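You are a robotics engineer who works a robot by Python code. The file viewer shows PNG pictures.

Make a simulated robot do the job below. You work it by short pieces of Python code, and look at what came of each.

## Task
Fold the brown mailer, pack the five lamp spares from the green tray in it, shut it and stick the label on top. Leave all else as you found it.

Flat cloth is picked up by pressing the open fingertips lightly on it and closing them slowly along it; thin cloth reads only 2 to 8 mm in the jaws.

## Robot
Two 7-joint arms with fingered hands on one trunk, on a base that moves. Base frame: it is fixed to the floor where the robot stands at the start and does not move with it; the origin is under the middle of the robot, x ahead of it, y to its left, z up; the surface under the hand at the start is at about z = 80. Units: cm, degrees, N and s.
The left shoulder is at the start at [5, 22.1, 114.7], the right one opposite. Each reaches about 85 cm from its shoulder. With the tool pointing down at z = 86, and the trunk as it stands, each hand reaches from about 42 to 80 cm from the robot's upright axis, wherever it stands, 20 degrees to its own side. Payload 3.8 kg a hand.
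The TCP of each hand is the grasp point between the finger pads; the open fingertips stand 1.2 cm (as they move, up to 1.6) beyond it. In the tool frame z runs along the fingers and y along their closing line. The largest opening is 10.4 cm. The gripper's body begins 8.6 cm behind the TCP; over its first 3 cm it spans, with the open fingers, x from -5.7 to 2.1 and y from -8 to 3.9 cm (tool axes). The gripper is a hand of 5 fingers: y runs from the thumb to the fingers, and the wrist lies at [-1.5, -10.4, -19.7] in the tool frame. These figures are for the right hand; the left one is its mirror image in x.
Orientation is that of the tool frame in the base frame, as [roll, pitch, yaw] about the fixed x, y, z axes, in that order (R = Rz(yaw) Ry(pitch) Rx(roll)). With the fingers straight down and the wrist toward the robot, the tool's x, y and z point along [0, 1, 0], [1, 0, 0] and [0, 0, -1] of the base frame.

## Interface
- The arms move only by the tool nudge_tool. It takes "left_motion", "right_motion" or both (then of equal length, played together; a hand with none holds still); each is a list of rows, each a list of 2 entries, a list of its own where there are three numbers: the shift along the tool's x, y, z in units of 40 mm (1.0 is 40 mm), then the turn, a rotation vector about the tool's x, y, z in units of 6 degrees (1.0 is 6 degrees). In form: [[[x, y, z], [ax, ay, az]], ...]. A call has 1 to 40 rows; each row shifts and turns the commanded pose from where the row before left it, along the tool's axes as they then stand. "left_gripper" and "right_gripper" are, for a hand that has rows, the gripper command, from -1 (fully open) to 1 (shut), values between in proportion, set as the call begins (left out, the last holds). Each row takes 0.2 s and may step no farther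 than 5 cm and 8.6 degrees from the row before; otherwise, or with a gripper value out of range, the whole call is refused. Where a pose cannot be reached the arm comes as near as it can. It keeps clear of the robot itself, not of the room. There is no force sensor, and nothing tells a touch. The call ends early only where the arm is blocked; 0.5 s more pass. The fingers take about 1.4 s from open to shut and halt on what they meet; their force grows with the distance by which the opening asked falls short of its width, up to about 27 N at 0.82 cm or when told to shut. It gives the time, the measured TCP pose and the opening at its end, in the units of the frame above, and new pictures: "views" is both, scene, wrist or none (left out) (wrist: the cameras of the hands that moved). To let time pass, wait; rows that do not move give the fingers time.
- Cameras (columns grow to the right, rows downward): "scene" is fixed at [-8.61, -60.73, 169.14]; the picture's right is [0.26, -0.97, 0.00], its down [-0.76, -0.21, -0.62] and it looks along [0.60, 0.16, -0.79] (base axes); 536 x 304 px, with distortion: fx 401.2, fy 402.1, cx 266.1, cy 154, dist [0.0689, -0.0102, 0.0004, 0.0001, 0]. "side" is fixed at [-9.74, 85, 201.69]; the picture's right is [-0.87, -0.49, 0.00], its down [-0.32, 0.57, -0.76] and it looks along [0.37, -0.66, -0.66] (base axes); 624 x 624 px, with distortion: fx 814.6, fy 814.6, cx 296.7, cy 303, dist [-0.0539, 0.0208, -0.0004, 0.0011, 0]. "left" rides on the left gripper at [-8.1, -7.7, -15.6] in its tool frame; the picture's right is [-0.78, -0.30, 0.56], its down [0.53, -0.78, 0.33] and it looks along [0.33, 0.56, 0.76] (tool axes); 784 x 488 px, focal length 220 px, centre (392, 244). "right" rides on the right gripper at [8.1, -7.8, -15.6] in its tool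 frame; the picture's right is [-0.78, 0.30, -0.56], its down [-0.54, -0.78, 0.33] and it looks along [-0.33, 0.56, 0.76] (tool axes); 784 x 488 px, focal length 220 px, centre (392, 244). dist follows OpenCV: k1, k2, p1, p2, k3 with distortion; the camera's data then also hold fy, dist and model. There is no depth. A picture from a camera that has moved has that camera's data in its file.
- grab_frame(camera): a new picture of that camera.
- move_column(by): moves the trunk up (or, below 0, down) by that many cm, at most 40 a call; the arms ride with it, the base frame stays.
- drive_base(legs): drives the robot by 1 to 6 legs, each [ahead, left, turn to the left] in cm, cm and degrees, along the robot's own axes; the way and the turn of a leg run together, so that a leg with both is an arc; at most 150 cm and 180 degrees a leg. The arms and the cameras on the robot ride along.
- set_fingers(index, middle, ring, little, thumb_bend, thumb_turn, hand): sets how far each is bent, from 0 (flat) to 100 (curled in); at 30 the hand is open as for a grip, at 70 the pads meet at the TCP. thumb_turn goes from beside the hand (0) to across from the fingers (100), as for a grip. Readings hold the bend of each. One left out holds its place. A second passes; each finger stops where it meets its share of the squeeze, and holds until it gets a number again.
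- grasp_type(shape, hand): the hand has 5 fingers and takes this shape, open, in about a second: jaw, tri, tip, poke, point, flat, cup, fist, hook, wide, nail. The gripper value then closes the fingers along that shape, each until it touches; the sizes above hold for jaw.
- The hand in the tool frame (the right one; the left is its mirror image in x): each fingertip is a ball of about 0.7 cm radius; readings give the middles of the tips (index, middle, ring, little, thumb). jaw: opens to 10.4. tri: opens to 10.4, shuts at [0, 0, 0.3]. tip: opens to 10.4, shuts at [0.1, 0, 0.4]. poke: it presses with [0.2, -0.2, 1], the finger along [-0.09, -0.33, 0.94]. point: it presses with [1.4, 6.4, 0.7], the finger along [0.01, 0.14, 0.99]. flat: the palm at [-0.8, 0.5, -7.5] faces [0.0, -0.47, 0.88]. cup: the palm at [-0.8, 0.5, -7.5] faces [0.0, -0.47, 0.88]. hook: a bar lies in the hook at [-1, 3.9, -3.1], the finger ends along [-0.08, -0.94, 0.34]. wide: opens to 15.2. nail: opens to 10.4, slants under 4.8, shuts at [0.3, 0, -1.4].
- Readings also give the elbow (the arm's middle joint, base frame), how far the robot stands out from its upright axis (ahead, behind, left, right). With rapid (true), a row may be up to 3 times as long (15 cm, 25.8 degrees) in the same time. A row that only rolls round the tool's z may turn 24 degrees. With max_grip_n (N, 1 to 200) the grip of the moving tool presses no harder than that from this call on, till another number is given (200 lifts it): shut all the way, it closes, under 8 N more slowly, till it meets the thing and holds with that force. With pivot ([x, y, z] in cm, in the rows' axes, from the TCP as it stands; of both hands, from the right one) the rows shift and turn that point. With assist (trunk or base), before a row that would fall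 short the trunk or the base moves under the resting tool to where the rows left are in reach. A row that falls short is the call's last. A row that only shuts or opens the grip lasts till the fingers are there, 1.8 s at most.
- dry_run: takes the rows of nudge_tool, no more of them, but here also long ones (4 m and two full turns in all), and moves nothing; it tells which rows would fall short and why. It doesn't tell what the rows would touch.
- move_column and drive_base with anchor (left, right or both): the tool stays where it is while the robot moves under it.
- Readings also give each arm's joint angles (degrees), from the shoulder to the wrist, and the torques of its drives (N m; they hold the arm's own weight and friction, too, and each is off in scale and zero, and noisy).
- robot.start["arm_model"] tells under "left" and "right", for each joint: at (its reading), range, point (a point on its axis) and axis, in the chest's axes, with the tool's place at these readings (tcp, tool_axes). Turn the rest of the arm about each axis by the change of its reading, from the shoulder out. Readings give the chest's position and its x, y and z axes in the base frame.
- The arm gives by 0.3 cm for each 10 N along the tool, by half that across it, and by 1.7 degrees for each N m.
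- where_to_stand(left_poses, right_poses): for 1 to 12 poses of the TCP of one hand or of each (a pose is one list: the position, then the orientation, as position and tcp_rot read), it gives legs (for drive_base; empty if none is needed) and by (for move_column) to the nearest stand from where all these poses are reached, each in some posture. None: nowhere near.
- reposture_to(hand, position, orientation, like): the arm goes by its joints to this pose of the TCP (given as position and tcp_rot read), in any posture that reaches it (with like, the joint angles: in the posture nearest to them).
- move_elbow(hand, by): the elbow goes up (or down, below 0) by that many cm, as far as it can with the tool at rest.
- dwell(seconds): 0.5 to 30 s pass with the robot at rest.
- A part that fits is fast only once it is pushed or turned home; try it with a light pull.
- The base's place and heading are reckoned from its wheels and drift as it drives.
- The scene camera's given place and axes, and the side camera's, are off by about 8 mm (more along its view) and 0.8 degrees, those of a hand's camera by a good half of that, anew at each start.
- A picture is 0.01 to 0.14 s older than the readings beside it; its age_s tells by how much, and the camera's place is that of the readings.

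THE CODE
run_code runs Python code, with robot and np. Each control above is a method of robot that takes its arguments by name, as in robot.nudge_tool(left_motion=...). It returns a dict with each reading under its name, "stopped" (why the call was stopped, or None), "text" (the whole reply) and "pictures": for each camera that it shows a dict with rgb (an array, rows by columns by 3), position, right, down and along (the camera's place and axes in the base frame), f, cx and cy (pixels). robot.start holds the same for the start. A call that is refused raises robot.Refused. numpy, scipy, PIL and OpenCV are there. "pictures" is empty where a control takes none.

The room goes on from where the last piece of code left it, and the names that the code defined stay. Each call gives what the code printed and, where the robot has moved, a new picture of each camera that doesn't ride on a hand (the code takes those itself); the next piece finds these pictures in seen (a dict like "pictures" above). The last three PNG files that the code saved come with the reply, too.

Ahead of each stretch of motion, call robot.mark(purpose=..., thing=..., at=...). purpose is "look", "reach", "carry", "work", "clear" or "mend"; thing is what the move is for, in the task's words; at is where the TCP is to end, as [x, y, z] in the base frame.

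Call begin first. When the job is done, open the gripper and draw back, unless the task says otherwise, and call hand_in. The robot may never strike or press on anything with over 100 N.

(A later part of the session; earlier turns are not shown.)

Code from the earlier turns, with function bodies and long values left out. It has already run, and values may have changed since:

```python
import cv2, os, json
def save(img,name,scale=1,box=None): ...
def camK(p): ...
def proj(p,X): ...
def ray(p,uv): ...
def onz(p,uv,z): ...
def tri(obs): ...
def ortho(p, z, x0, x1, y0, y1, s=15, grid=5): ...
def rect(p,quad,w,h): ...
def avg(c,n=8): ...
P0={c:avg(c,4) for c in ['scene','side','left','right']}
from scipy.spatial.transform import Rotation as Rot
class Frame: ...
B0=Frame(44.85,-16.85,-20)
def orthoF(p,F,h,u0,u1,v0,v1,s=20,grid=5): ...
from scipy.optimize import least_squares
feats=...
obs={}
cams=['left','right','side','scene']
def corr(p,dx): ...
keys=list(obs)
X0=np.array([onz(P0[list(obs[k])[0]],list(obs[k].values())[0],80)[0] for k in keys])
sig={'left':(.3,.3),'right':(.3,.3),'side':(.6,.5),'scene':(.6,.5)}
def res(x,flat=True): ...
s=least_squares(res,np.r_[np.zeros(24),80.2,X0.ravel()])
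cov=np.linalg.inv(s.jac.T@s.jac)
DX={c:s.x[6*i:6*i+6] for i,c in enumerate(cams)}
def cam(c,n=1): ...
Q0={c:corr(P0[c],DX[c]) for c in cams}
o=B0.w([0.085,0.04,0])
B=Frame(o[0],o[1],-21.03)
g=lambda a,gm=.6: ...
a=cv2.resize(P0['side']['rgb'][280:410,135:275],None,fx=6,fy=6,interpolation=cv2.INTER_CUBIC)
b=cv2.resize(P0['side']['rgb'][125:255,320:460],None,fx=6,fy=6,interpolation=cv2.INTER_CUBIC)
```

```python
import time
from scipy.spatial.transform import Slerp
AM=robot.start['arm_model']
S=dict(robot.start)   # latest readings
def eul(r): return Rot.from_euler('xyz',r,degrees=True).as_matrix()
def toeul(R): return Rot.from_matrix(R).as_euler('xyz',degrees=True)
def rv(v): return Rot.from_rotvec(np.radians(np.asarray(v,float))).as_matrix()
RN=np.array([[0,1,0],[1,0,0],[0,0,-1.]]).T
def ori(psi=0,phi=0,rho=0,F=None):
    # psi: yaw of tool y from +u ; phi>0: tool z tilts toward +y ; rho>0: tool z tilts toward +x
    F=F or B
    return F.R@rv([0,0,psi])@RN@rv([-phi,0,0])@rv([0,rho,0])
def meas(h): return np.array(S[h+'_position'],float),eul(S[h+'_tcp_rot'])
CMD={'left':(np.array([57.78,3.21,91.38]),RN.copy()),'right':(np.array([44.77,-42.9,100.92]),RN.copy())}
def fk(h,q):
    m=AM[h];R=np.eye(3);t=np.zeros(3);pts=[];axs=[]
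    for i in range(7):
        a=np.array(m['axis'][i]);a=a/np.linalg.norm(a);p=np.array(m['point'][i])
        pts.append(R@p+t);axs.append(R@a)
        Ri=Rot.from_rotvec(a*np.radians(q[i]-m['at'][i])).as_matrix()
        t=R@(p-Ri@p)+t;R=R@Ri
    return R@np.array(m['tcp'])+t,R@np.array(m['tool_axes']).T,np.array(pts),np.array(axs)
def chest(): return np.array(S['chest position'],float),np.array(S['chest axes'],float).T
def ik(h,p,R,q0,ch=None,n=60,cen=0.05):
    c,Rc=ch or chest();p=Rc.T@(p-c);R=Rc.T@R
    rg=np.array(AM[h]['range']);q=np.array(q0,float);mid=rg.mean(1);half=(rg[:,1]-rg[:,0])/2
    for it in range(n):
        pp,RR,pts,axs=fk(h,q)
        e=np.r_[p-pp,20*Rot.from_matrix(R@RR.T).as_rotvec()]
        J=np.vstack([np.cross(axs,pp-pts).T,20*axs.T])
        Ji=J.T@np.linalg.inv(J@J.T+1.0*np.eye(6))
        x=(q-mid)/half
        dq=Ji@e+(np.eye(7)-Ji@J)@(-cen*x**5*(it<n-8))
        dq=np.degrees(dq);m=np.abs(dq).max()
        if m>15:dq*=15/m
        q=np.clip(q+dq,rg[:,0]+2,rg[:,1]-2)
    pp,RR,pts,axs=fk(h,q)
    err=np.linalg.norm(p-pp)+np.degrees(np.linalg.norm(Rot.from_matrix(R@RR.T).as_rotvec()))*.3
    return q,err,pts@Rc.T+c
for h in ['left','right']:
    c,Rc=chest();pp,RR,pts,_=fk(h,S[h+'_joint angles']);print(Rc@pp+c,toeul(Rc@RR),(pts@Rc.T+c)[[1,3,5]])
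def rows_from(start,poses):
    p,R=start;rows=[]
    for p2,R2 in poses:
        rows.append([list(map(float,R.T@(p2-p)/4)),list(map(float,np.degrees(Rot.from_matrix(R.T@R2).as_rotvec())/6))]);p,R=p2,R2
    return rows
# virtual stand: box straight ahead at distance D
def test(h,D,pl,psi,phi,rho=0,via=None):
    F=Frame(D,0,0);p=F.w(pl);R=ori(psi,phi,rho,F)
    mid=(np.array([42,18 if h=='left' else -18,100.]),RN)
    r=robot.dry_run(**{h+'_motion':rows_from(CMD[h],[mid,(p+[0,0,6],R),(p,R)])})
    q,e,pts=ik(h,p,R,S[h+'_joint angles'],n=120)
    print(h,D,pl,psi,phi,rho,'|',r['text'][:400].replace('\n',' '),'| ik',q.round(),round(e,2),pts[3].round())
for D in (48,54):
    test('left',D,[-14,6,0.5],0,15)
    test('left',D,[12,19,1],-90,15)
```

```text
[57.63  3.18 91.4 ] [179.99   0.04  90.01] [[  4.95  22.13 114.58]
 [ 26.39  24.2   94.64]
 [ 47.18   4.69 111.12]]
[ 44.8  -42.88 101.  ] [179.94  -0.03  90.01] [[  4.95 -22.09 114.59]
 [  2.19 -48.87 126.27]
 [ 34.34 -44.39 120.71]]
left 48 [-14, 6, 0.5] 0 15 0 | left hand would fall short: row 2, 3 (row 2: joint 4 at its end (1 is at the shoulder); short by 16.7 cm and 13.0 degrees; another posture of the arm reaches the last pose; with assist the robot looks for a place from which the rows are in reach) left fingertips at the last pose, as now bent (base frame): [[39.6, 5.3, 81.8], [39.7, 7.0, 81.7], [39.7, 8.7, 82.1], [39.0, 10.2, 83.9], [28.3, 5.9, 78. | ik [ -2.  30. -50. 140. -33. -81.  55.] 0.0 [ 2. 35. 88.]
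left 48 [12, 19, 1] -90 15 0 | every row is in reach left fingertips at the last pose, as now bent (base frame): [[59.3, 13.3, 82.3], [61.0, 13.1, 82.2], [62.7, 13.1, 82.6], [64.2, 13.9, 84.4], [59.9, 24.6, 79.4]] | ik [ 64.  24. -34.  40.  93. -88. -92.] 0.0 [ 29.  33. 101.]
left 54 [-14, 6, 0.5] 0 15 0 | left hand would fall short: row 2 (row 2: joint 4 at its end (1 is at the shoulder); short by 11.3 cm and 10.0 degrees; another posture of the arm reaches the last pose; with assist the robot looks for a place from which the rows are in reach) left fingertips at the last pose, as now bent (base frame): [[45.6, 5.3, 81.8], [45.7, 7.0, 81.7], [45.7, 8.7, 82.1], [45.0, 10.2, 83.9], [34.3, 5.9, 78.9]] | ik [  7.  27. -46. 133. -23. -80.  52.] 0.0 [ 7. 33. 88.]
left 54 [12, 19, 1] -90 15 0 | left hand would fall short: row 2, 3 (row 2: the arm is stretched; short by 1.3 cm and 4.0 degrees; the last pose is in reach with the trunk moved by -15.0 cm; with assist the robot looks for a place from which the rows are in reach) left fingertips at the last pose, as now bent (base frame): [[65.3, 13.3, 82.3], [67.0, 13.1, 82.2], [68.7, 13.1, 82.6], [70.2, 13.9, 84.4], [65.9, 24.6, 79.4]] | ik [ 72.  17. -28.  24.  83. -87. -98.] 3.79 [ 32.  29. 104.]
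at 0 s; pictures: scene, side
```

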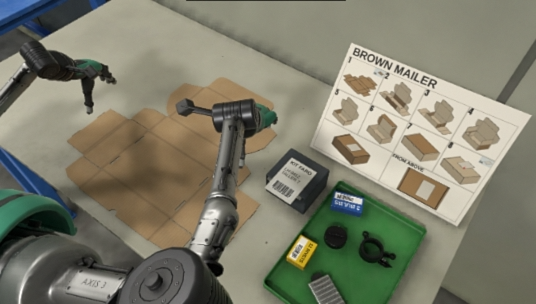

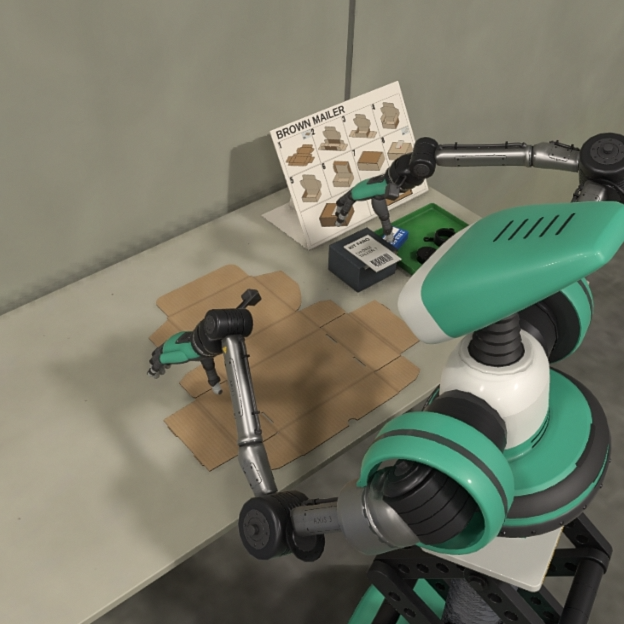

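```python
def best(h,p,R,ch,seeds=None):
    out=[]
    for q0 in seeds or [[50,30,-36,96,9,-80,37],[30,70,-40,100,60,-50,0],[34,110,-30,117,99,-42,19]]:
        q,e,pts=ik(h,p,R,q0,ch,n=100,cen=.2)
        rg=np.array(AM[h]['range']);mg=np.minimum(q-rg[:,0],rg[:,1]-q).min()
        out.append((e>0.3,-mg,q,e,pts))
    out.sort(key=lambda t:t[:2]);return out[0]
c,Rc=chest()
KP=[('front',[-14,7,0.5],-10,15,0),('frontover',[-2,7,7],-10,15,0),('bear',[12,19,1],-90,15,0),('bear0',[13,18,1],0,-15,0),('dust',[21,17,1],-55,15,0),
('side',[0,27,1],-90,15,0),('sideup',[0,10,15],-90,0,0),('pinch',[0,12,3],-90,0,0),('palmup',[13,14,2],90,-50,0),('hold',[0,5,1],-60,0,0)]
for D,dz in [(48,0),(50,8),(48,8),(48,14),(52,0)]:
    print(D,dz)
    for n,pl,psi,phi,rho in KP:
        F=Frame(D,0,0);b=best('left',F.w(pl),ori(psi,phi,rho,F),(c+[0,0,dz],Rc))
        print('  ',n,b[2].round(),round(b[3],1),'margin',round(-b[1]),'elbow',b[4][3].round())
```

```text
48 0
   front [ -2.  39. -46. 142. -22. -72.  51.] 1.5 margin 2 elbow [ 3. 39. 91.]
   frontover [ 36.  41. -52. 132.   7. -79.  55.] 0.0 margin 12 elbow [17. 40. 95.]
   bear [ 65.  26. -40.  40.  99. -86. -92.] 0.0 margin 29 elbow [ 29.  33. 102.]
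   bear0 [ 69.  35. -65.  76.  52. -73.  38.] 0.0 margin 42 elbow [ 28.  37. 103.]
   dust [ 61.  21. -31.  44.  81. -60. -63.] 0.0 margin 42 elbow [ 29.  31. 100.]
   side [ 38.  53. -30.  78. 110. -83. -86.] 0.0 margin 32 elbow [ 17.  44. 100.]
   sideup [ 75.  47. -61. 100. 101. -77. -43.] 0.0 margin 38 elbow [ 26.  42. 107.]
   pinch [ 58.  46. -56.  96.  93. -71. -54.] 0.0 margin 44 elbow [ 23.  42. 102.]
   palmup [ 73.  32. -67.  64.  79. -83. 117.] 0.0 margin 32 elbow [ 29.  35. 105.]
   hold [ 51.  41. -57. 106.  62. -60.  -8.] 0.0 margin 38 elbow [22. 39. 98.]
50 8
   front [  6.  42. -55. 129. -25. -62.  65.] 0.0 margin 15 elbow [ 6. 40. 99.]
   frontover [ 24.  36. -48. 121.  -2. -66.  51.] 0.0 margin 23 elbow [14. 37. 99.]
   bear [  66.   16.  -35.   19.   91.  -83. -106.] 2.7 margin 17 elbow [ 30.  29. 110.]
   bear0 [ 61.  25. -57.  60.  43. -66.  30.] 0.0 margin 48 elbow [ 28.  32. 107.]
   dust [ 66.  11. -30.  19.  86. -54. -83.] 2.5 margin 17 elbow [ 31.  27. 109.]
   side [ 41.  42. -33.  60. 104. -83. -97.] 0.0 margin 32 elbow [ 19.  40. 105.]
   sideup [ 66.  43. -59.  92.  95. -73. -51.] 0.0 margin 42 elbow [ 25.  40. 111.]
   pinch [ 51.  39. -55.  82.  88. -68. -64.] 0.0 margin 47 elbow [ 23.  38. 106.]
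   palmup [ 65.  19. -53.  42.  64. -79. 104.] 0.0 margin 36 elbow [ 30.  29. 109.]
   hold [ 44.  34. -56.  93.  59. -54. -18.] 0.0 margin 51 elbow [ 21.  36. 103.]
48 8
   front [  4.  44. -57. 131. -28. -64.  67.] 0.0 margin 13 elbow [  5.  41. 100.]
   frontover [ 21.  37. -48. 124.  -5. -67.  52.] 0.0 margin 20 elbow [13. 38. 99.]
   bear [  66.   16.  -31.   18.   87.  -84. -107.] 0.9 margin 16 elbow [ 30.  29. 109.]
   bear0 [ 59.  29. -58.  68.  43. -67.  33.] 0.0 margin 48 elbow [ 27.  34. 107.]
   dust [ 69.  10. -20.  11.  80. -55. -88.] 0.2 margin 9 elbow [ 32.  26. 111.]
   side [ 36.  45. -31.  67. 105. -82. -96.] 0.0 margin 33 elbow [ 17.  42. 105.]
   sideup [ 64.  46. -59.  98.  94. -72. -48.] 0.0 margin 43 elbow [ 24.  41. 111.]
   pinch [ 49.  41. -55.  88.  88. -67. -61.] 0.0 margin 48 elbow [ 22.  40. 106.]
   palmup [ 62.  24. -55.  53.  66. -80. 109.] 0.0 margin 35 elbow [ 28.  32. 108.]
   hold [ 42.  36. -56.  97.  57. -54. -16.] 0.0 margin 47 elbow [ 20.  37. 103.]
48 14
   front [  3.  41. -59. 119. -34. -56.  73.] 0.0 margin 25 elbow [  4.  39. 105.]
   frontover [ 17.  34. -49. 116. -11. -58.  54.] 0.0 margin 28 elbow [ 11.  37. 104.]
   bear [  61.   16.  -36.   20.   93.  -79. -111.] 3.6 margin 18 elbow [ 29.  29. 113.]
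   bear0 [ 54.  23. -54.  57.  38. -60.  29.] 0.0 margin 46 elbow [ 26.  31. 110.]
   dust [ 59.  12. -30.  21.  90. -50. -88.] 3.6 margin 19 elbow [ 29.  27. 112.]
   side [  37.   38.  -30.   54.  100.  -81. -105.] 0.0 margin 34 elbow [ 19.  39. 109.]
   sideup [ 56.  43. -57.  94.  90. -69. -53.] 0.0 margin 46 elbow [ 23.  40. 114.]
   pinch [ 44.  36. -53.  79.  85. -64. -69.] 0.0 margin 51 elbow [ 21.  38. 109.]
   palmup [ 59.  16. -47.  39.  57. -75. 101.] 0.0 margin 37 elbow [ 28.  28. 112.]
   hold [ 38.  32. -56.  89.  56. -48. -22.] 0.0 margin 55 elbow [ 19.  36. 107.]
52 0
   front [ 11.  42. -50. 138. -13. -73.  56.] 0.0 margin 6 elbow [ 8. 40. 91.]
   frontover [ 41.  40. -52. 125.  11. -75.  54.] 0.0 margin 19 elbow [20. 39. 95.]
   bear [  73.   17.  -34.   20.   89.  -88. -100.] 1.9 margin 18 elbow [ 32.  29. 105.]
   bear0 [ 71.  27. -62.  61.  51. -72.  30.] 0.0 margin 43 elbow [ 30.  33. 104.]
   dust [ 72.  13. -30.  22.  82. -58. -74.] 1.6 margin 20 elbow [ 32.  27. 104.]
   side [ 49.  47. -36.  66. 108. -86. -89.] 0.0 margin 29 elbow [ 21.  42. 100.]
   sideup [ 78.  41. -62.  89. 102. -79. -48.] 0.0 margin 36 elbow [ 28.  40. 108.]
   pinch [ 62.  40. -57.  84.  94. -73. -59.] 0.0 margin 42 elbow [ 25.  39. 102.]
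   palmup [ 76.  21. -62.  44.  74. -84. 107.] 0.0 margin 31 elbow [ 32.  30. 105.]
   hold [ 55.  36. -57.  96.  65. -60. -14.] 0.0 margin 48 elbow [24. 37. 99.]
at 0 s; pictures: none, as the robot has not moved
```

```python
def upd(r,show=True):
    for k,v in r.items():
        if k not in('pictures','text'): S[k]=v
    if r.get('stopped'): print('STOPPED:',r['stopped'])
    known=('time_s','left_','right_','trunk travel','robot x','stands out','chest ')
    ex=[l for l in r['text'].split('\n') if not l.startswith(known)]
    if ex and show: print('TEXT:',' | '.join(ex))
    return r
def tips(h):
    p,R=meas(h);return np.array(S[h+'_fingertips'])@R.T+p
def st(hs=('left','right')):
    for h in hs:
        p,R=meas(h);cp,cR=CMD[h]
        print(h,'tcp',B.l(p),'err',(p-cp)@B.R,'rot err',np.degrees(Rot.from_matrix(R@cR.T).as_rotvec())@B.R,'gap',S[h+'_finger_gap'],'bend',S[h+'_bend'])
        print('   tips',B.l(tips(h)).round(2).tolist());print('   q',S[h+'_joint angles'],'elbow',S[h+'_elbow'])
robot.mark(purpose='reach',thing='brown mailer',at=[45,-19,81])
r=upd(robot.grasp_type(shape='flat',hand='right'));print(r['text'])
r=upd(robot.grasp_type(shape='nail',hand='left'))
print(S['left_fingertips'],S['left_bend'],S['left_finger_gap'])
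PL=cam('left',3);PR=cam('right',6);PS=cam('side')
save(g(np.vstack([PL['rgb'][120:488,150:650],PR['rgb'][120:488,150:650]]),.7),'hc.png',2)
a=cv2.resize(PS['rgb'][280:410,135:275],None,fx=6,fy=6,interpolation=cv2.INTER_CUBIC)
b=cv2.resize(PS['rgb'][115:245,310:450],None,fx=6,fy=6,interpolation=cv2.INTER_CUBIC)
save(g(np.hstack([a,b]),.8),'hands.png')
```

```text
time_s: 0.9
left_position: [57.79, 3.22, 91.38]
left_tcp_rot: [179.9, -0.1, 90.1]
left_finger_gap: 10.37
left_shape: jaw
left_bend: [30.0, 30.0, 30.0, 30.0, 30.0, 97.0]
left_fingertips: [[-0.62, 5.77, 0.32], [1.09, 5.86, 0.39], [2.75, 6.0, -0.03], [4.35, 5.59, -1.89], [-0.01, -5.85, 0.16]]
left_joint angles: [50.5, 7.5, -36.5, 96.4, 9.3, -96.2, 37.2]
left_joint torques: [11.24, -3.66, 4.37, 7.15, -0.6, 0.95, 0.11]
left_elbow: [26.39, 24.21, 94.84]
right_position: [44.77, -42.89, 100.92]
right_tcp_rot: [180.0, 0.0, 90.0]
right_finger_gap: 0.0
right_shape: flat
right_bend: [1.0, 1.0, 2.0, 4.0, 34.0, 11.0]
right_fingertips: [[1.04, 9.37, -2.18], [-1.11, 10.5, -1.83], [-3.2, 9.52, -2.12], [-5.27, 7.27, -3.22], [4.96, 5.07, -4.39]]
right_joint angles: [33.8, 116.5, -29.4, 117.4, 99.5, -42.6, 18.7]
right_joint torques: [6.87, 11.81, 7.49, -4.24, -0.1, 0.58, 0.0]
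right_elbow: [2.09, -48.98, 126.74]
trunk travel left (down, up): [-22.5, 23.1]
robot x, y, heading: [0.11, -0.02, 0.2]
stands out: [65.3, 31.6, 30.9, 55.9]
chest position: [1.02, 0.01, 115.12]
chest axes: [[0.99, 0.0, -0.141], [0.0, 1.0, 0.0001], [0.141, -0.0001, 0.99]]
[[-0.1, 5.83, 0.29], [0.83, -0.23, -4.26], [2.49, -0.78, -4.98], [3.76, -0.89, -5.59], [-0.01, -5.85, 0.16]] [31.0, 90.0, 92.0, 92.0, 30.0, 97.0] 10.3
left std 1.4327846
right std 5.931024
at 2 s; pictures: scene, side, hc.png, hands.png
```

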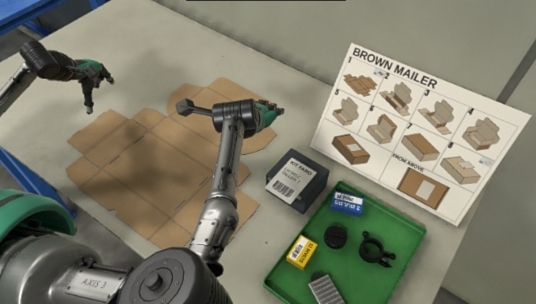

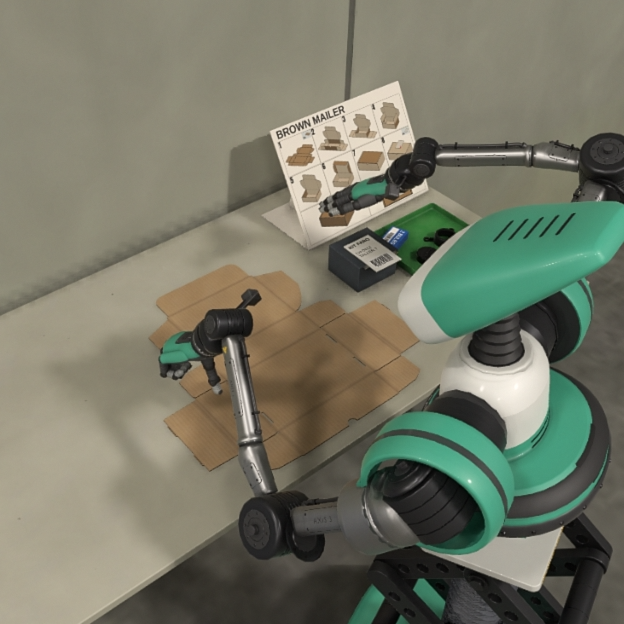

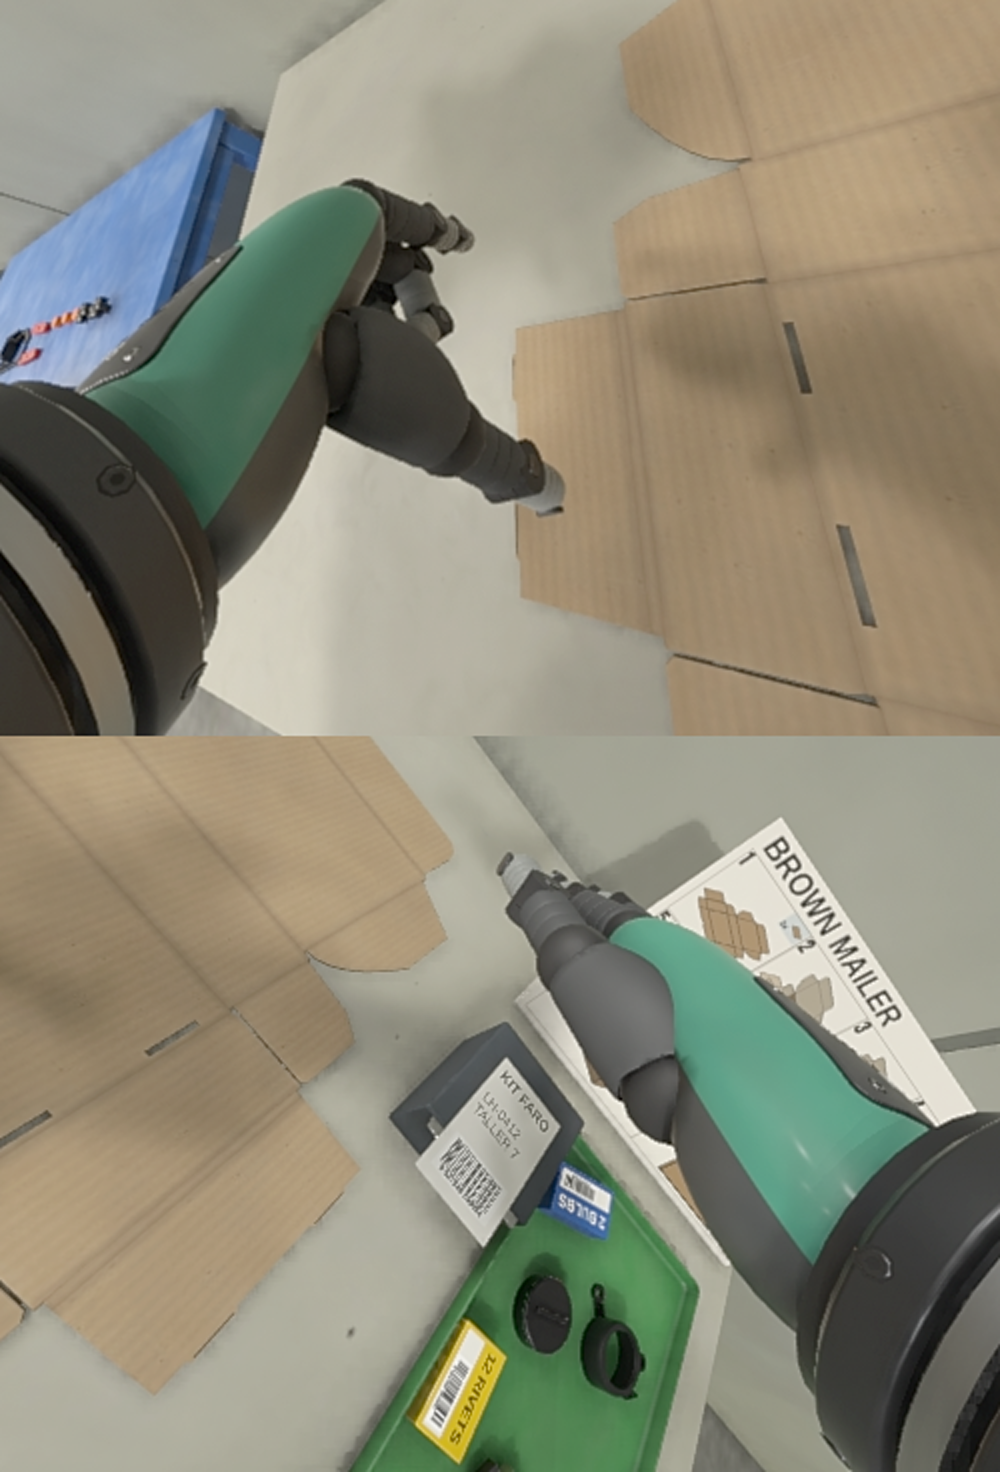

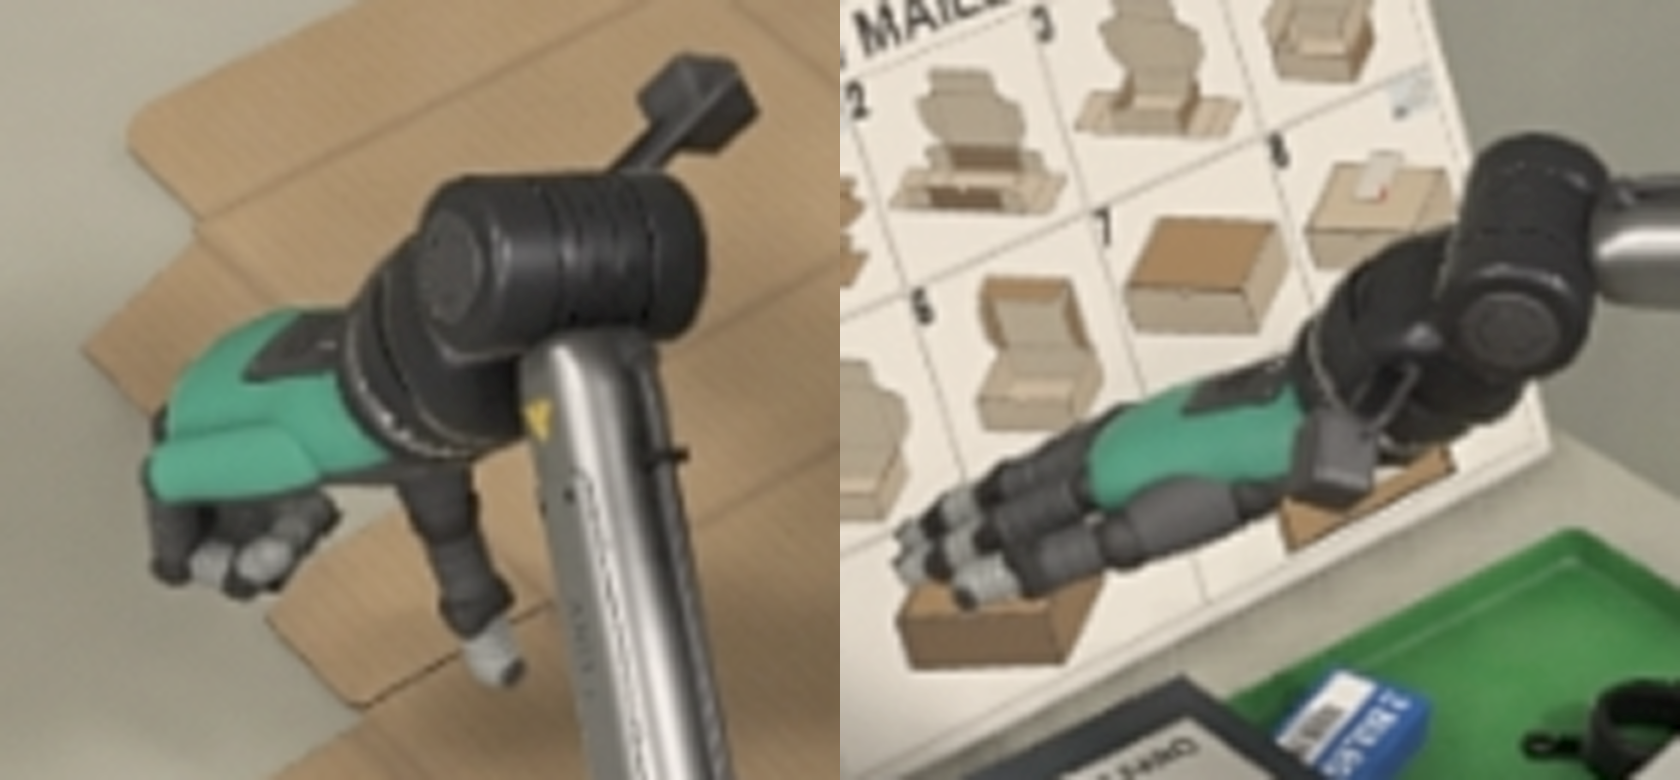

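```python
PR_tray=PR
MCP=np.array([[0.9,2.3,-6.7],[-1.1,2.6,-6.7],[-2.9,2.2,-6.9],[-4.5,1.4,-7.3]]);FL=[8.5,9.3,8.8,7.2]
def hand_spheres(h,tp=None,forearm=None):
    tp=np.array(S[h+'_fingertips'] if tp is None else tp,float).copy()
    if h=='left': tp[:,0]*=-1
    sp=[]
    def cap(a,b,r1,r2,name):
        a=np.array(a,float);b=np.array(b,float);n=max(2,int(np.linalg.norm(b-a)/(0.7*min(r1,r2)))+1)
        for t in np.linspace(0,1,n): sp.append((a+(b-a)*t,r1+(r2-r1)*t,name))
    for i,nm in enumerate(['index','middle','ring','little']):
        d=tp[i]-MCP[i];L=np.linalg.norm(d);e=d/L;b=np.array([0,e[2],-e[1]])
        k=MCP[i]+d*.5+b*np.sqrt(max(0,(FL[i]/2)**2-(L/2)**2))*(1 if L>6 else .75)
        cap(MCP[i],k,1.1,.95,nm);cap(k,tp[i],.9,.72,nm)
    tb=np.array([0.9,-3.4,-9.6]);d=tp[4]-tb;L=np.linalg.norm(d);e=d/L;b=np.array([0,-e[2],e[1]])
    k=tb+d*.5+b*np.sqrt(max(0,5.25**2-(L/2)**2))*.8
    cap(tb,k,1.7,1.3,'thumb');cap(k,tp[4],1.1,.75,'thumb')
    for x in (0.5,-1.6,-3.9): cap([x*.8-.3,-4.2,-11.6],[x,1.8 if x>-3 else 1,-7.6],1.9,1.5,'palm')
    w=np.array([-1.5,-10.4,-19.7]);ax=np.array([0,.6,.8])
    cap(w+ax*3,w+ax*6,4.6,4.6,'flange');sp.append((w,5.5,'wrist'))
    cc=np.array([8.1,-7.8,-15.6])-1.7*np.array([-.33,.56,.76]);sp.append((cc,2.8,'cam'));cap(w+ax*4,cc,1,1,'cam')
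    C=np.array([s[0] for s in sp]);r=np.array([s[1] for s in sp]);nm=[s[2] for s in sp]
    if h=='left': C[:,0]*=-1
    return C,r,nm
def draw_hand(img,p,h,pose=None,sc=1,off=(0,0),tp=None,col=(255,0,0)):
    pp,R=pose or meas(h);C,r,nm=hand_spheres(h,tp);W=C@R.T+pp
    u=proj(p,W);z=(W-p['position'])@p['along']
    for a,b,c in zip(u,r,z):
        if c>2: cv2.circle(img,(int((a[0]-off[0]+.5)*sc),int((a[1]-off[1]+.5)*sc)),int(p['f']*b/c*sc),col,1)
def crop(p,box,sc,gm=.8):
    return np.ascontiguousarray(g(cv2.resize(p['rgb'][box[1]:box[3],box[0]:box[2]],None,fx=sc,fy=sc,interpolation=cv2.INTER_CUBIC),gm))
a=crop(PS,(135,280,275,410),6);draw_hand(a,PS,'left',sc=6,off=(135,280))
b=crop(PS,(310,115,450,245),6);draw_hand(b,PS,'right',sc=6,off=(310,115))
save(np.hstack([a,b]),'hands.png')
a=crop(PL,(150,120,650,488),2);draw_hand(a,PL,'left',sc=2,off=(150,120))
b=crop(PR,(150,120,650,488),2);draw_hand(b,PR,'right',sc=2,off=(150,120))
save(np.vstack([a,b]),'hc.png')
print(B.l(onz(PS,[[510,400],[470,350],[548,400],[510,440]],97)))
```

```text
[[-39.47 -13.78  17.  ]
 [-26.86 -17.78  17.  ]
 [-43.68 -18.89  17.  ]
 [-45.15  -6.83  17.  ]]
at 2 s; pictures: hands.png, hc.png
```

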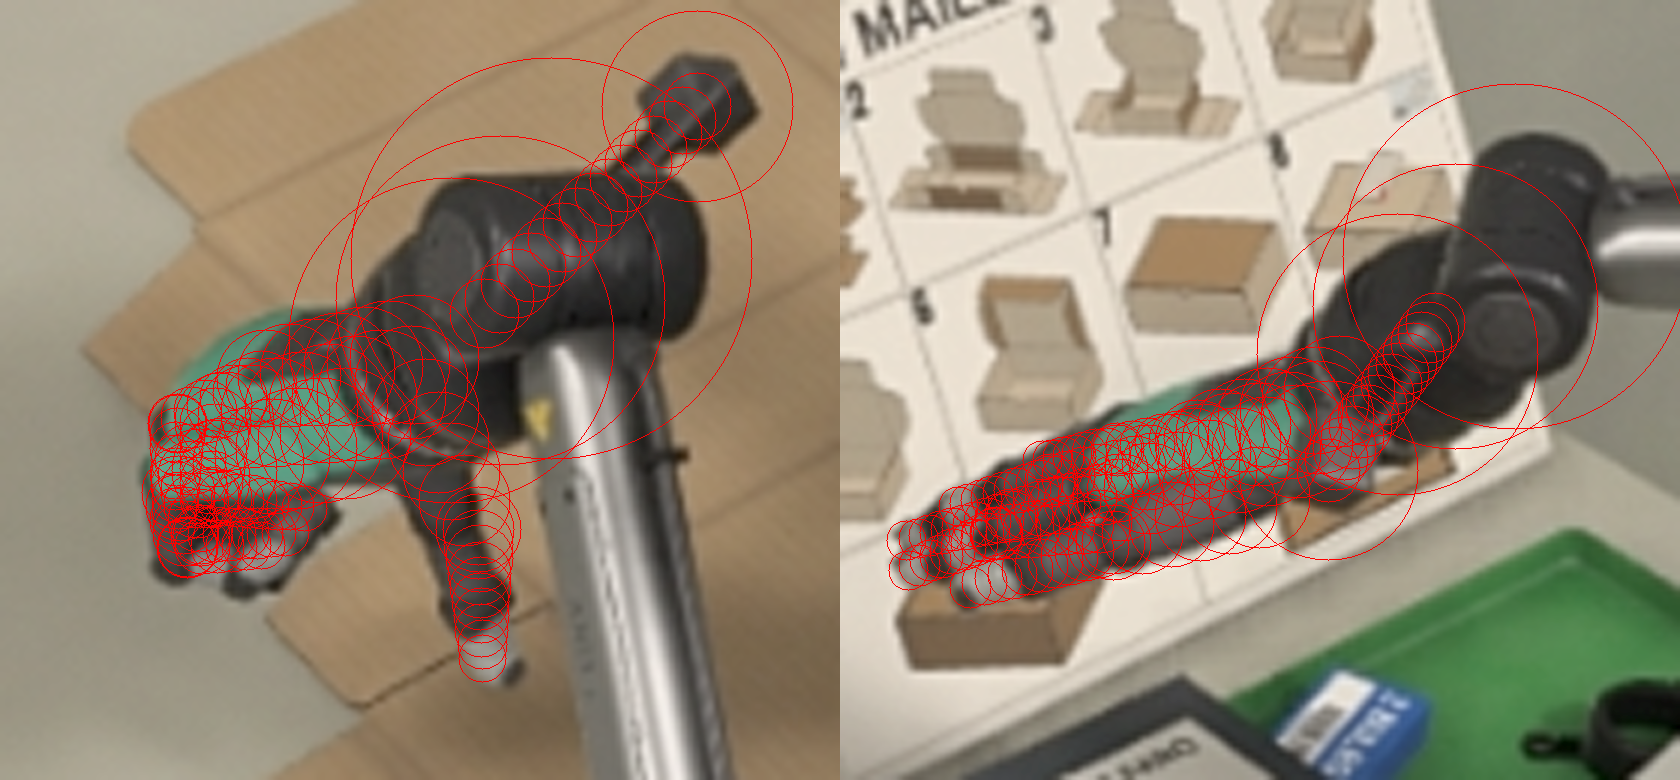

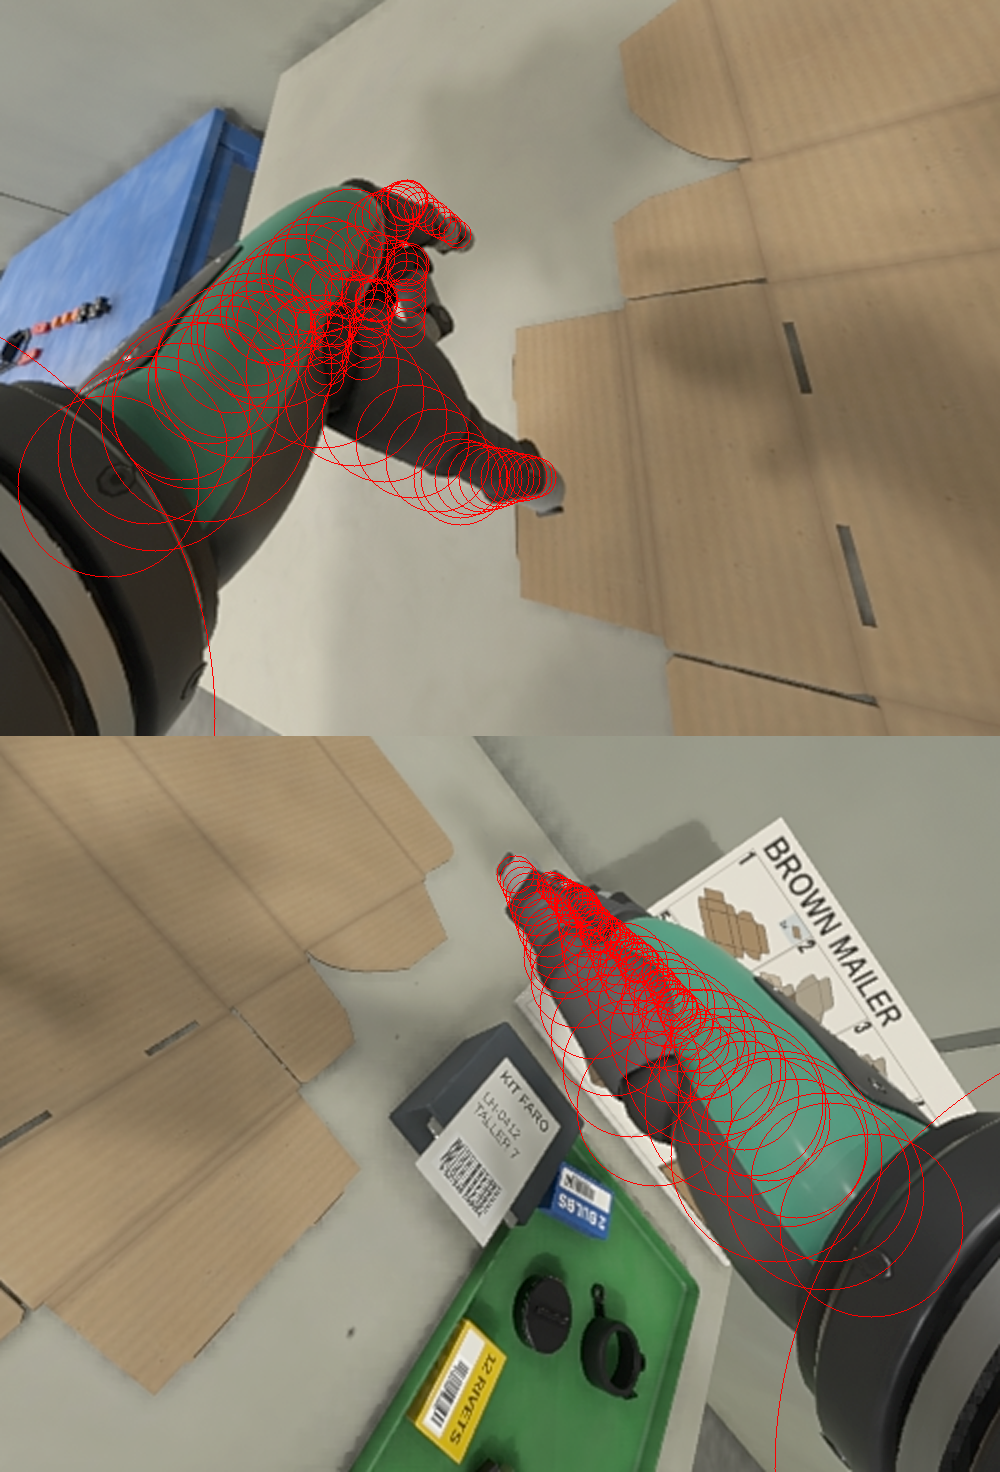

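```python
def hand_spheres(h,tp=None):
    tp=np.array(S[h+'_fingertips'] if tp is None else tp,float).copy()
    if h=='left': tp[:,0]*=-1
    sp=[]
    def cap(a,b,r1,r2,name):
        a=np.array(a,float);b=np.array(b,float);n=max(2,int(np.linalg.norm(b-a)/(0.7*min(r1,r2)))+1)
        for t in np.linspace(0,1,n): sp.append((a+(b-a)*t,r1+(r2-r1)*t,name))
    for i,nm in enumerate(['index','middle','ring','little']):
        d=tp[i]-MCP[i];L=np.linalg.norm(d);e=d/L;b=np.array([0,e[2],-e[1]])
        k=MCP[i]+d*.5+b*np.sqrt(max(0,(FL[i]/2)**2-(L/2)**2))*.8
        cap(MCP[i],k,1.1,.95,nm);cap(k,tp[i],.9,.72,nm)
    tb=np.array([0.5,-2.7,-9.0]);d=tp[4]-tb;L=np.linalg.norm(d);e=d/L;b=np.array([0,-e[2],e[1]])
    k=tb+d*.6+b*np.sqrt(max(0,4.95**2-(L/2)**2))*.7
    cap(tb,k,1.7,1.1,'thumb');cap(k,tp[4],1.05,.75,'thumb')
    for x in (0.5,-1.6,-3.9): cap([x*.8-.3,-4.2,-11.8],[x,1.8 if x>-3 else 1,-8.0],2.0,1.7,'palm')
    w=np.array([-1.5,-10.4,-19.7]);ax=np.array([0,.6,.8])
    cap(w+ax*3,w+ax*6,4.3,4.3,'flange');sp.append((w,5.0,'wrist'))
    cc=np.array([8.1,-7.8,-15.6])-1.5*np.array([-.33,.56,.76]);sp.append((cc,2.2,'cam'));cap(w+ax*4,cc,.8,.8,'cam')
    C=np.array([s[0] for s in sp]);r=np.array([s[1] for s in sp]);nm=[s[2] for s in sp]
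    if h=='left': C[:,0]*=-1
    return C,r,nm
def ang(R1,R2): return np.degrees(np.linalg.norm(Rot.from_matrix(R1.T@R2).as_rotvec()))
def dense(start,wps,v=3.5,w=7.5,smooth=.6):
    # wps: (p,R[,v]) ; returns time (rows) and dense poses, corners rounded
    P=[start[0]];Qs=[Rot.from_matrix(start[1]).as_quat()];T=[0.];Rp=start[1]
    for wp in wps:
        vv=wp[2] if len(wp)>2 else v
        dt=max(np.linalg.norm(wp[0]-P[-1])/vv,ang(Rp,wp[1])/w,1e-3)
        q=Rot.from_matrix(wp[1]).as_quat()
        if q@Qs[-1]<0:q=-q
        n=max(1,int(dt*10));sl=Slerp([0,1],Rot.from_quat([Qs[-1],q]));p0=P[-1];t0=T[-1]
        for k in range(1,n+1):
            qq=sl(k/n).as_quat();qq=qq if qq@Qs[-1]>0 else -qq
            P.append(p0+(wp[0]-p0)*k/n);Qs.append(qq);T.append(t0+dt*k/n)
        Rp=wp[1]
    T=np.array(T);A=np.c_[np.array(P),np.array(Qs)]
    pad=2*smooth;tt=np.arange(-pad,T[-1]+pad+.05,.05)
    A=np.stack([np.interp(tt,T,A[:,k]) for k in range(7)],1)
    if smooth>0:
        from scipy.ndimage import gaussian_filter1d
        A=gaussian_filter1d(A,smooth/.05,axis=0,mode='nearest',truncate=2.0)
    return tt-tt[0],A
def sample(tA,n):
    t,A=tA;out=[]
    for k in range(1,n+1):
        a=np.array([np.interp(t[-1]*k/n,t,A[:,j]) for j in range(7)]);out.append((a[:3],Rot.from_quat(a[3:]).as_matrix()))
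    return out
def plan(left=None,right=None,v=3.5,w=7.5,smooth=.5,n=None):
    D={h:dense(CMD[h],wp,v,w,smooth) for h,wp in(('left',left),('right',right)) if wp}
    n=n or int(np.ceil(max(d[0][-1] for d in D.values())-.06))
    return {h:sample(d,n) for h,d in D.items()}
def dry(pl,full=False):
    n=len(next(iter(pl.values())));k=int(np.ceil(n/40))
    idx=sorted(set(list(range(k-1,n,k))+[n-1]))
    r=robot.dry_run(**{h+'_motion':rows_from(CMD[h],[ps[i] for i in idx]) for h,ps in pl.items()})
    print(n,'rows:',r['text'] if full else ' | '.join(l for l in r['text'].split('\n') if 'fingertips' not in l))
    return 'every row is in reach' in r['text']
LOG=[]
def run(pl,**kw):
    n=len(next(iter(pl.values())));r=None
    for i in range(0,n,40):
        a={h+'_motion':rows_from(CMD[h],ps[i:i+40]) for h,ps in pl.items()}
        r=robot.nudge_tool(**a,**kw);upd(r)
        for h,ps in pl.items(): CMD[h]=ps[min(i+40,n)-1]
        LOG.append({k:v for k,v in r.items() if k!='pictures'})
        if r.get('stopped'):
            for h in pl: CMD[h]=meas(h)
            print('!! CMD reset to measured');break
    return r
def at(pl,R,tip=(0,0,0),v=None,F=None):
    p=(F or B).w(pl)-R@np.array(tip,float)
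    return (p,R) if v is None else (p,R,v)
def lowest(h,ps,tp=None):
    C,r,nm=hand_spheres(h,tp);o=[]
    for p,R in ps:
        z=(C@R.T+p)[:,2]-r-80;i=z.argmin();o.append((round(float(z[i]),1),nm[i]))
    return o
def mutual(pl,tpl=None,tpr=None):
    Cl,rl,nl=hand_spheres('left',tpl);Cr,rr,nr=hand_spheres('right',tpr);n=len(next(iter(pl.values())));o=[]
    for i in range(n):
        a=pl['left'][i] if 'left' in pl else CMD['left'];b=pl['right'][i] if 'right' in pl else CMD['right']
        d=np.linalg.norm((Cl@a[1].T+a[0])[:,None]-(Cr@b[1].T+b[0])[None],axis=2)-rl[:,None]-rr[None]
        k=np.unravel_index(d.argmin(),d.shape);o.append((round(float(d.min()),1),i,nl[k[0]],nr[k[1]]))
    return min(o)
FLAT_R=np.array(S['right_fingertips']);MID_R=FLAT_R[1]
Rh=ori(90,5);Rs=ori(0,15)
TH0=np.array([0,-2.5,-.6])
pl=plan(right=[at([3,-6,8],Rh,MID_R),at([3,-3,2.2],Rh,MID_R,2)],left=[at([-10,10,8],Rs,TH0),at([-17.8,5,3.5],Rs,TH0,2.5)])
dry(pl);print(mutual(pl));print(lowest('right',pl['right']));print(lowest('left',pl['left']))
```

```text
15 rows: every row is in reach
(12.6, 13, 'index', 'index')
[(21.8, 'middle'), (20.6, 'middle'), (19.0, 'middle'), (17.5, 'middle'), (15.9, 'middle'), (14.4, 'middle'), (12.8, 'middle'), (11.3, 'middle'), (9.7, 'middle'), (8.2, 'middle'), (6.5, 'middle'), (4.8, 'middle'), (3.1, 'middle'), (1.8, 'middle'), (1.5, 'middle')]
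[(10.3, 'index'), (10.0, 'thumb'), (9.3, 'thumb'), (8.6, 'thumb'), (7.9, 'thumb'), (7.2, 'thumb'), (6.5, 'thumb'), (5.8, 'thumb'), (5.0, 'thumb'), (4.2, 'thumb'), (3.3, 'thumb'), (2.5, 'thumb'), (1.7, 'thumb'), (1.2, 'thumb'), (1.1, 'thumb')]
at 2 s; pictures: scene, side
```

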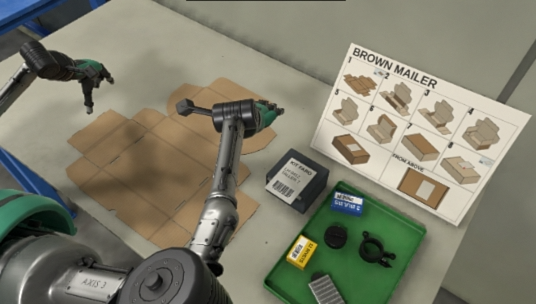

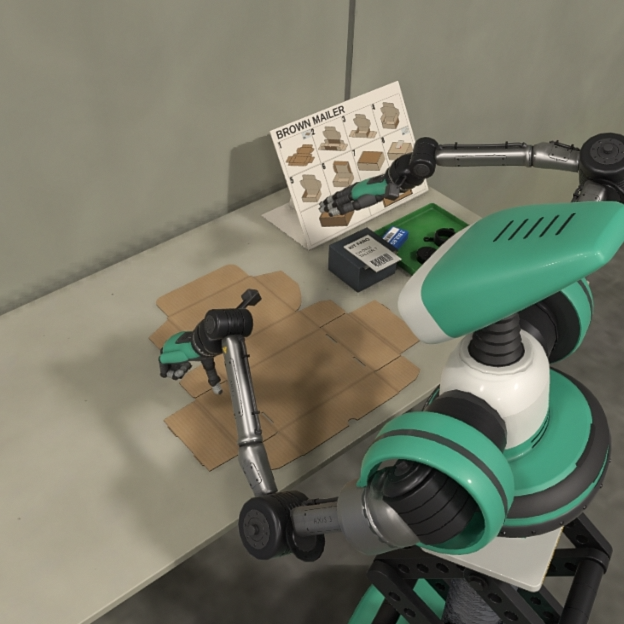

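```python
robot.mark(purpose='reach',thing='brown mailer, base and front wall',at=list(map(float,pl['left'][-1][0])))
r=run(pl,left_gripper=0.35)
st();print(S['left_fingertips'],S['chest position'])
PL=cam('left',3);PR=cam('right',8);PS=cam('side');PC=cam('scene')
save(g(np.vstack([PL['rgb'],PR['rgb']]),.8),'hc.png',1.7)
def zoom(p,pl,half=40,sc=6,gm=.7,F=None):
    u=proj(p,(F or B).w(pl));x,y=int(u[0]),int(u[1])
    im=cv2.copyMakeBorder(p['rgb'],400,400,400,400,0)
    x=int(np.clip(x,-300,p['rgb'].shape[1]+300));y=int(np.clip(y,-300,p['rgb'].shape[0]+300))
    a=im[y+400-half:y+400+half,x+400-half:x+400+half]
    return np.ascontiguousarray(g(cv2.resize(a,None,fx=sc,fy=sc,interpolation=cv2.INTER_CUBIC),gm))
t=B.l(tips('left'))[4]
save(np.vstack([np.hstack([zoom(PL,t,50,7),zoom(PR,t,50,7)]),np.hstack([zoom(PS,t,50,7),zoom(PC,t,50,7)])]),'z.png')
```

```text
TEXT: left joints allow a turn about the tool's z of: [280.0, -60.0] | right joints allow a turn about the tool's z of: [30.0, -140.0]
left tcp [-15.37   4.9    3.6 ] err [-0.14 -0.1   0.03] rot err [-0.1  -0.    0.43] gap 3.35 bend [69.0, 93.0, 95.0, 96.0, 49.0, 100.0]
   tips [[-13.41, 4.79, 5.55], [-17.02, 5.83, 8.03], [-17.5, 7.44, 8.77], [-17.88, 8.59, 9.23], [-18.17, 4.79, 4.39]]
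   q [24.3, 21.7, -71.5, 134.2, -19.3, -86.8, 52.7] elbow [13.97, 30.29, 88.1]
right tcp [  2.06 -13.33  -0.57] err [0.08 0.11 0.06] rot err [ 0.    0.2  -0.07] gap 0.0 bend [1.0, 0.0, 0.0, 1.0, 32.0, 0.0]
   tips [[1.03, -4.28, 2.35], [3.1, -2.89, 2.26], [5.28, -3.84, 2.65], [7.56, -6.13, 3.58], [-2.07, -8.03, 4.64]]
   q [42.0, 82.6, -57.4, 104.6, 119.9, -46.2, -70.3] elbow [9.76, -50.85, 110.29]
[[-0.13, 2.39, -1.38], [0.93, -0.44, -4.71], [2.54, -0.7, -5.54], [3.7, -0.94, -6.09], [-0.09, -2.5, -1.49]] [1.03, 0.01, 115.09]
left std 2.5561051
right std 3.9654367
at 5 s; pictures: scene, side, hc.png, z.png
```

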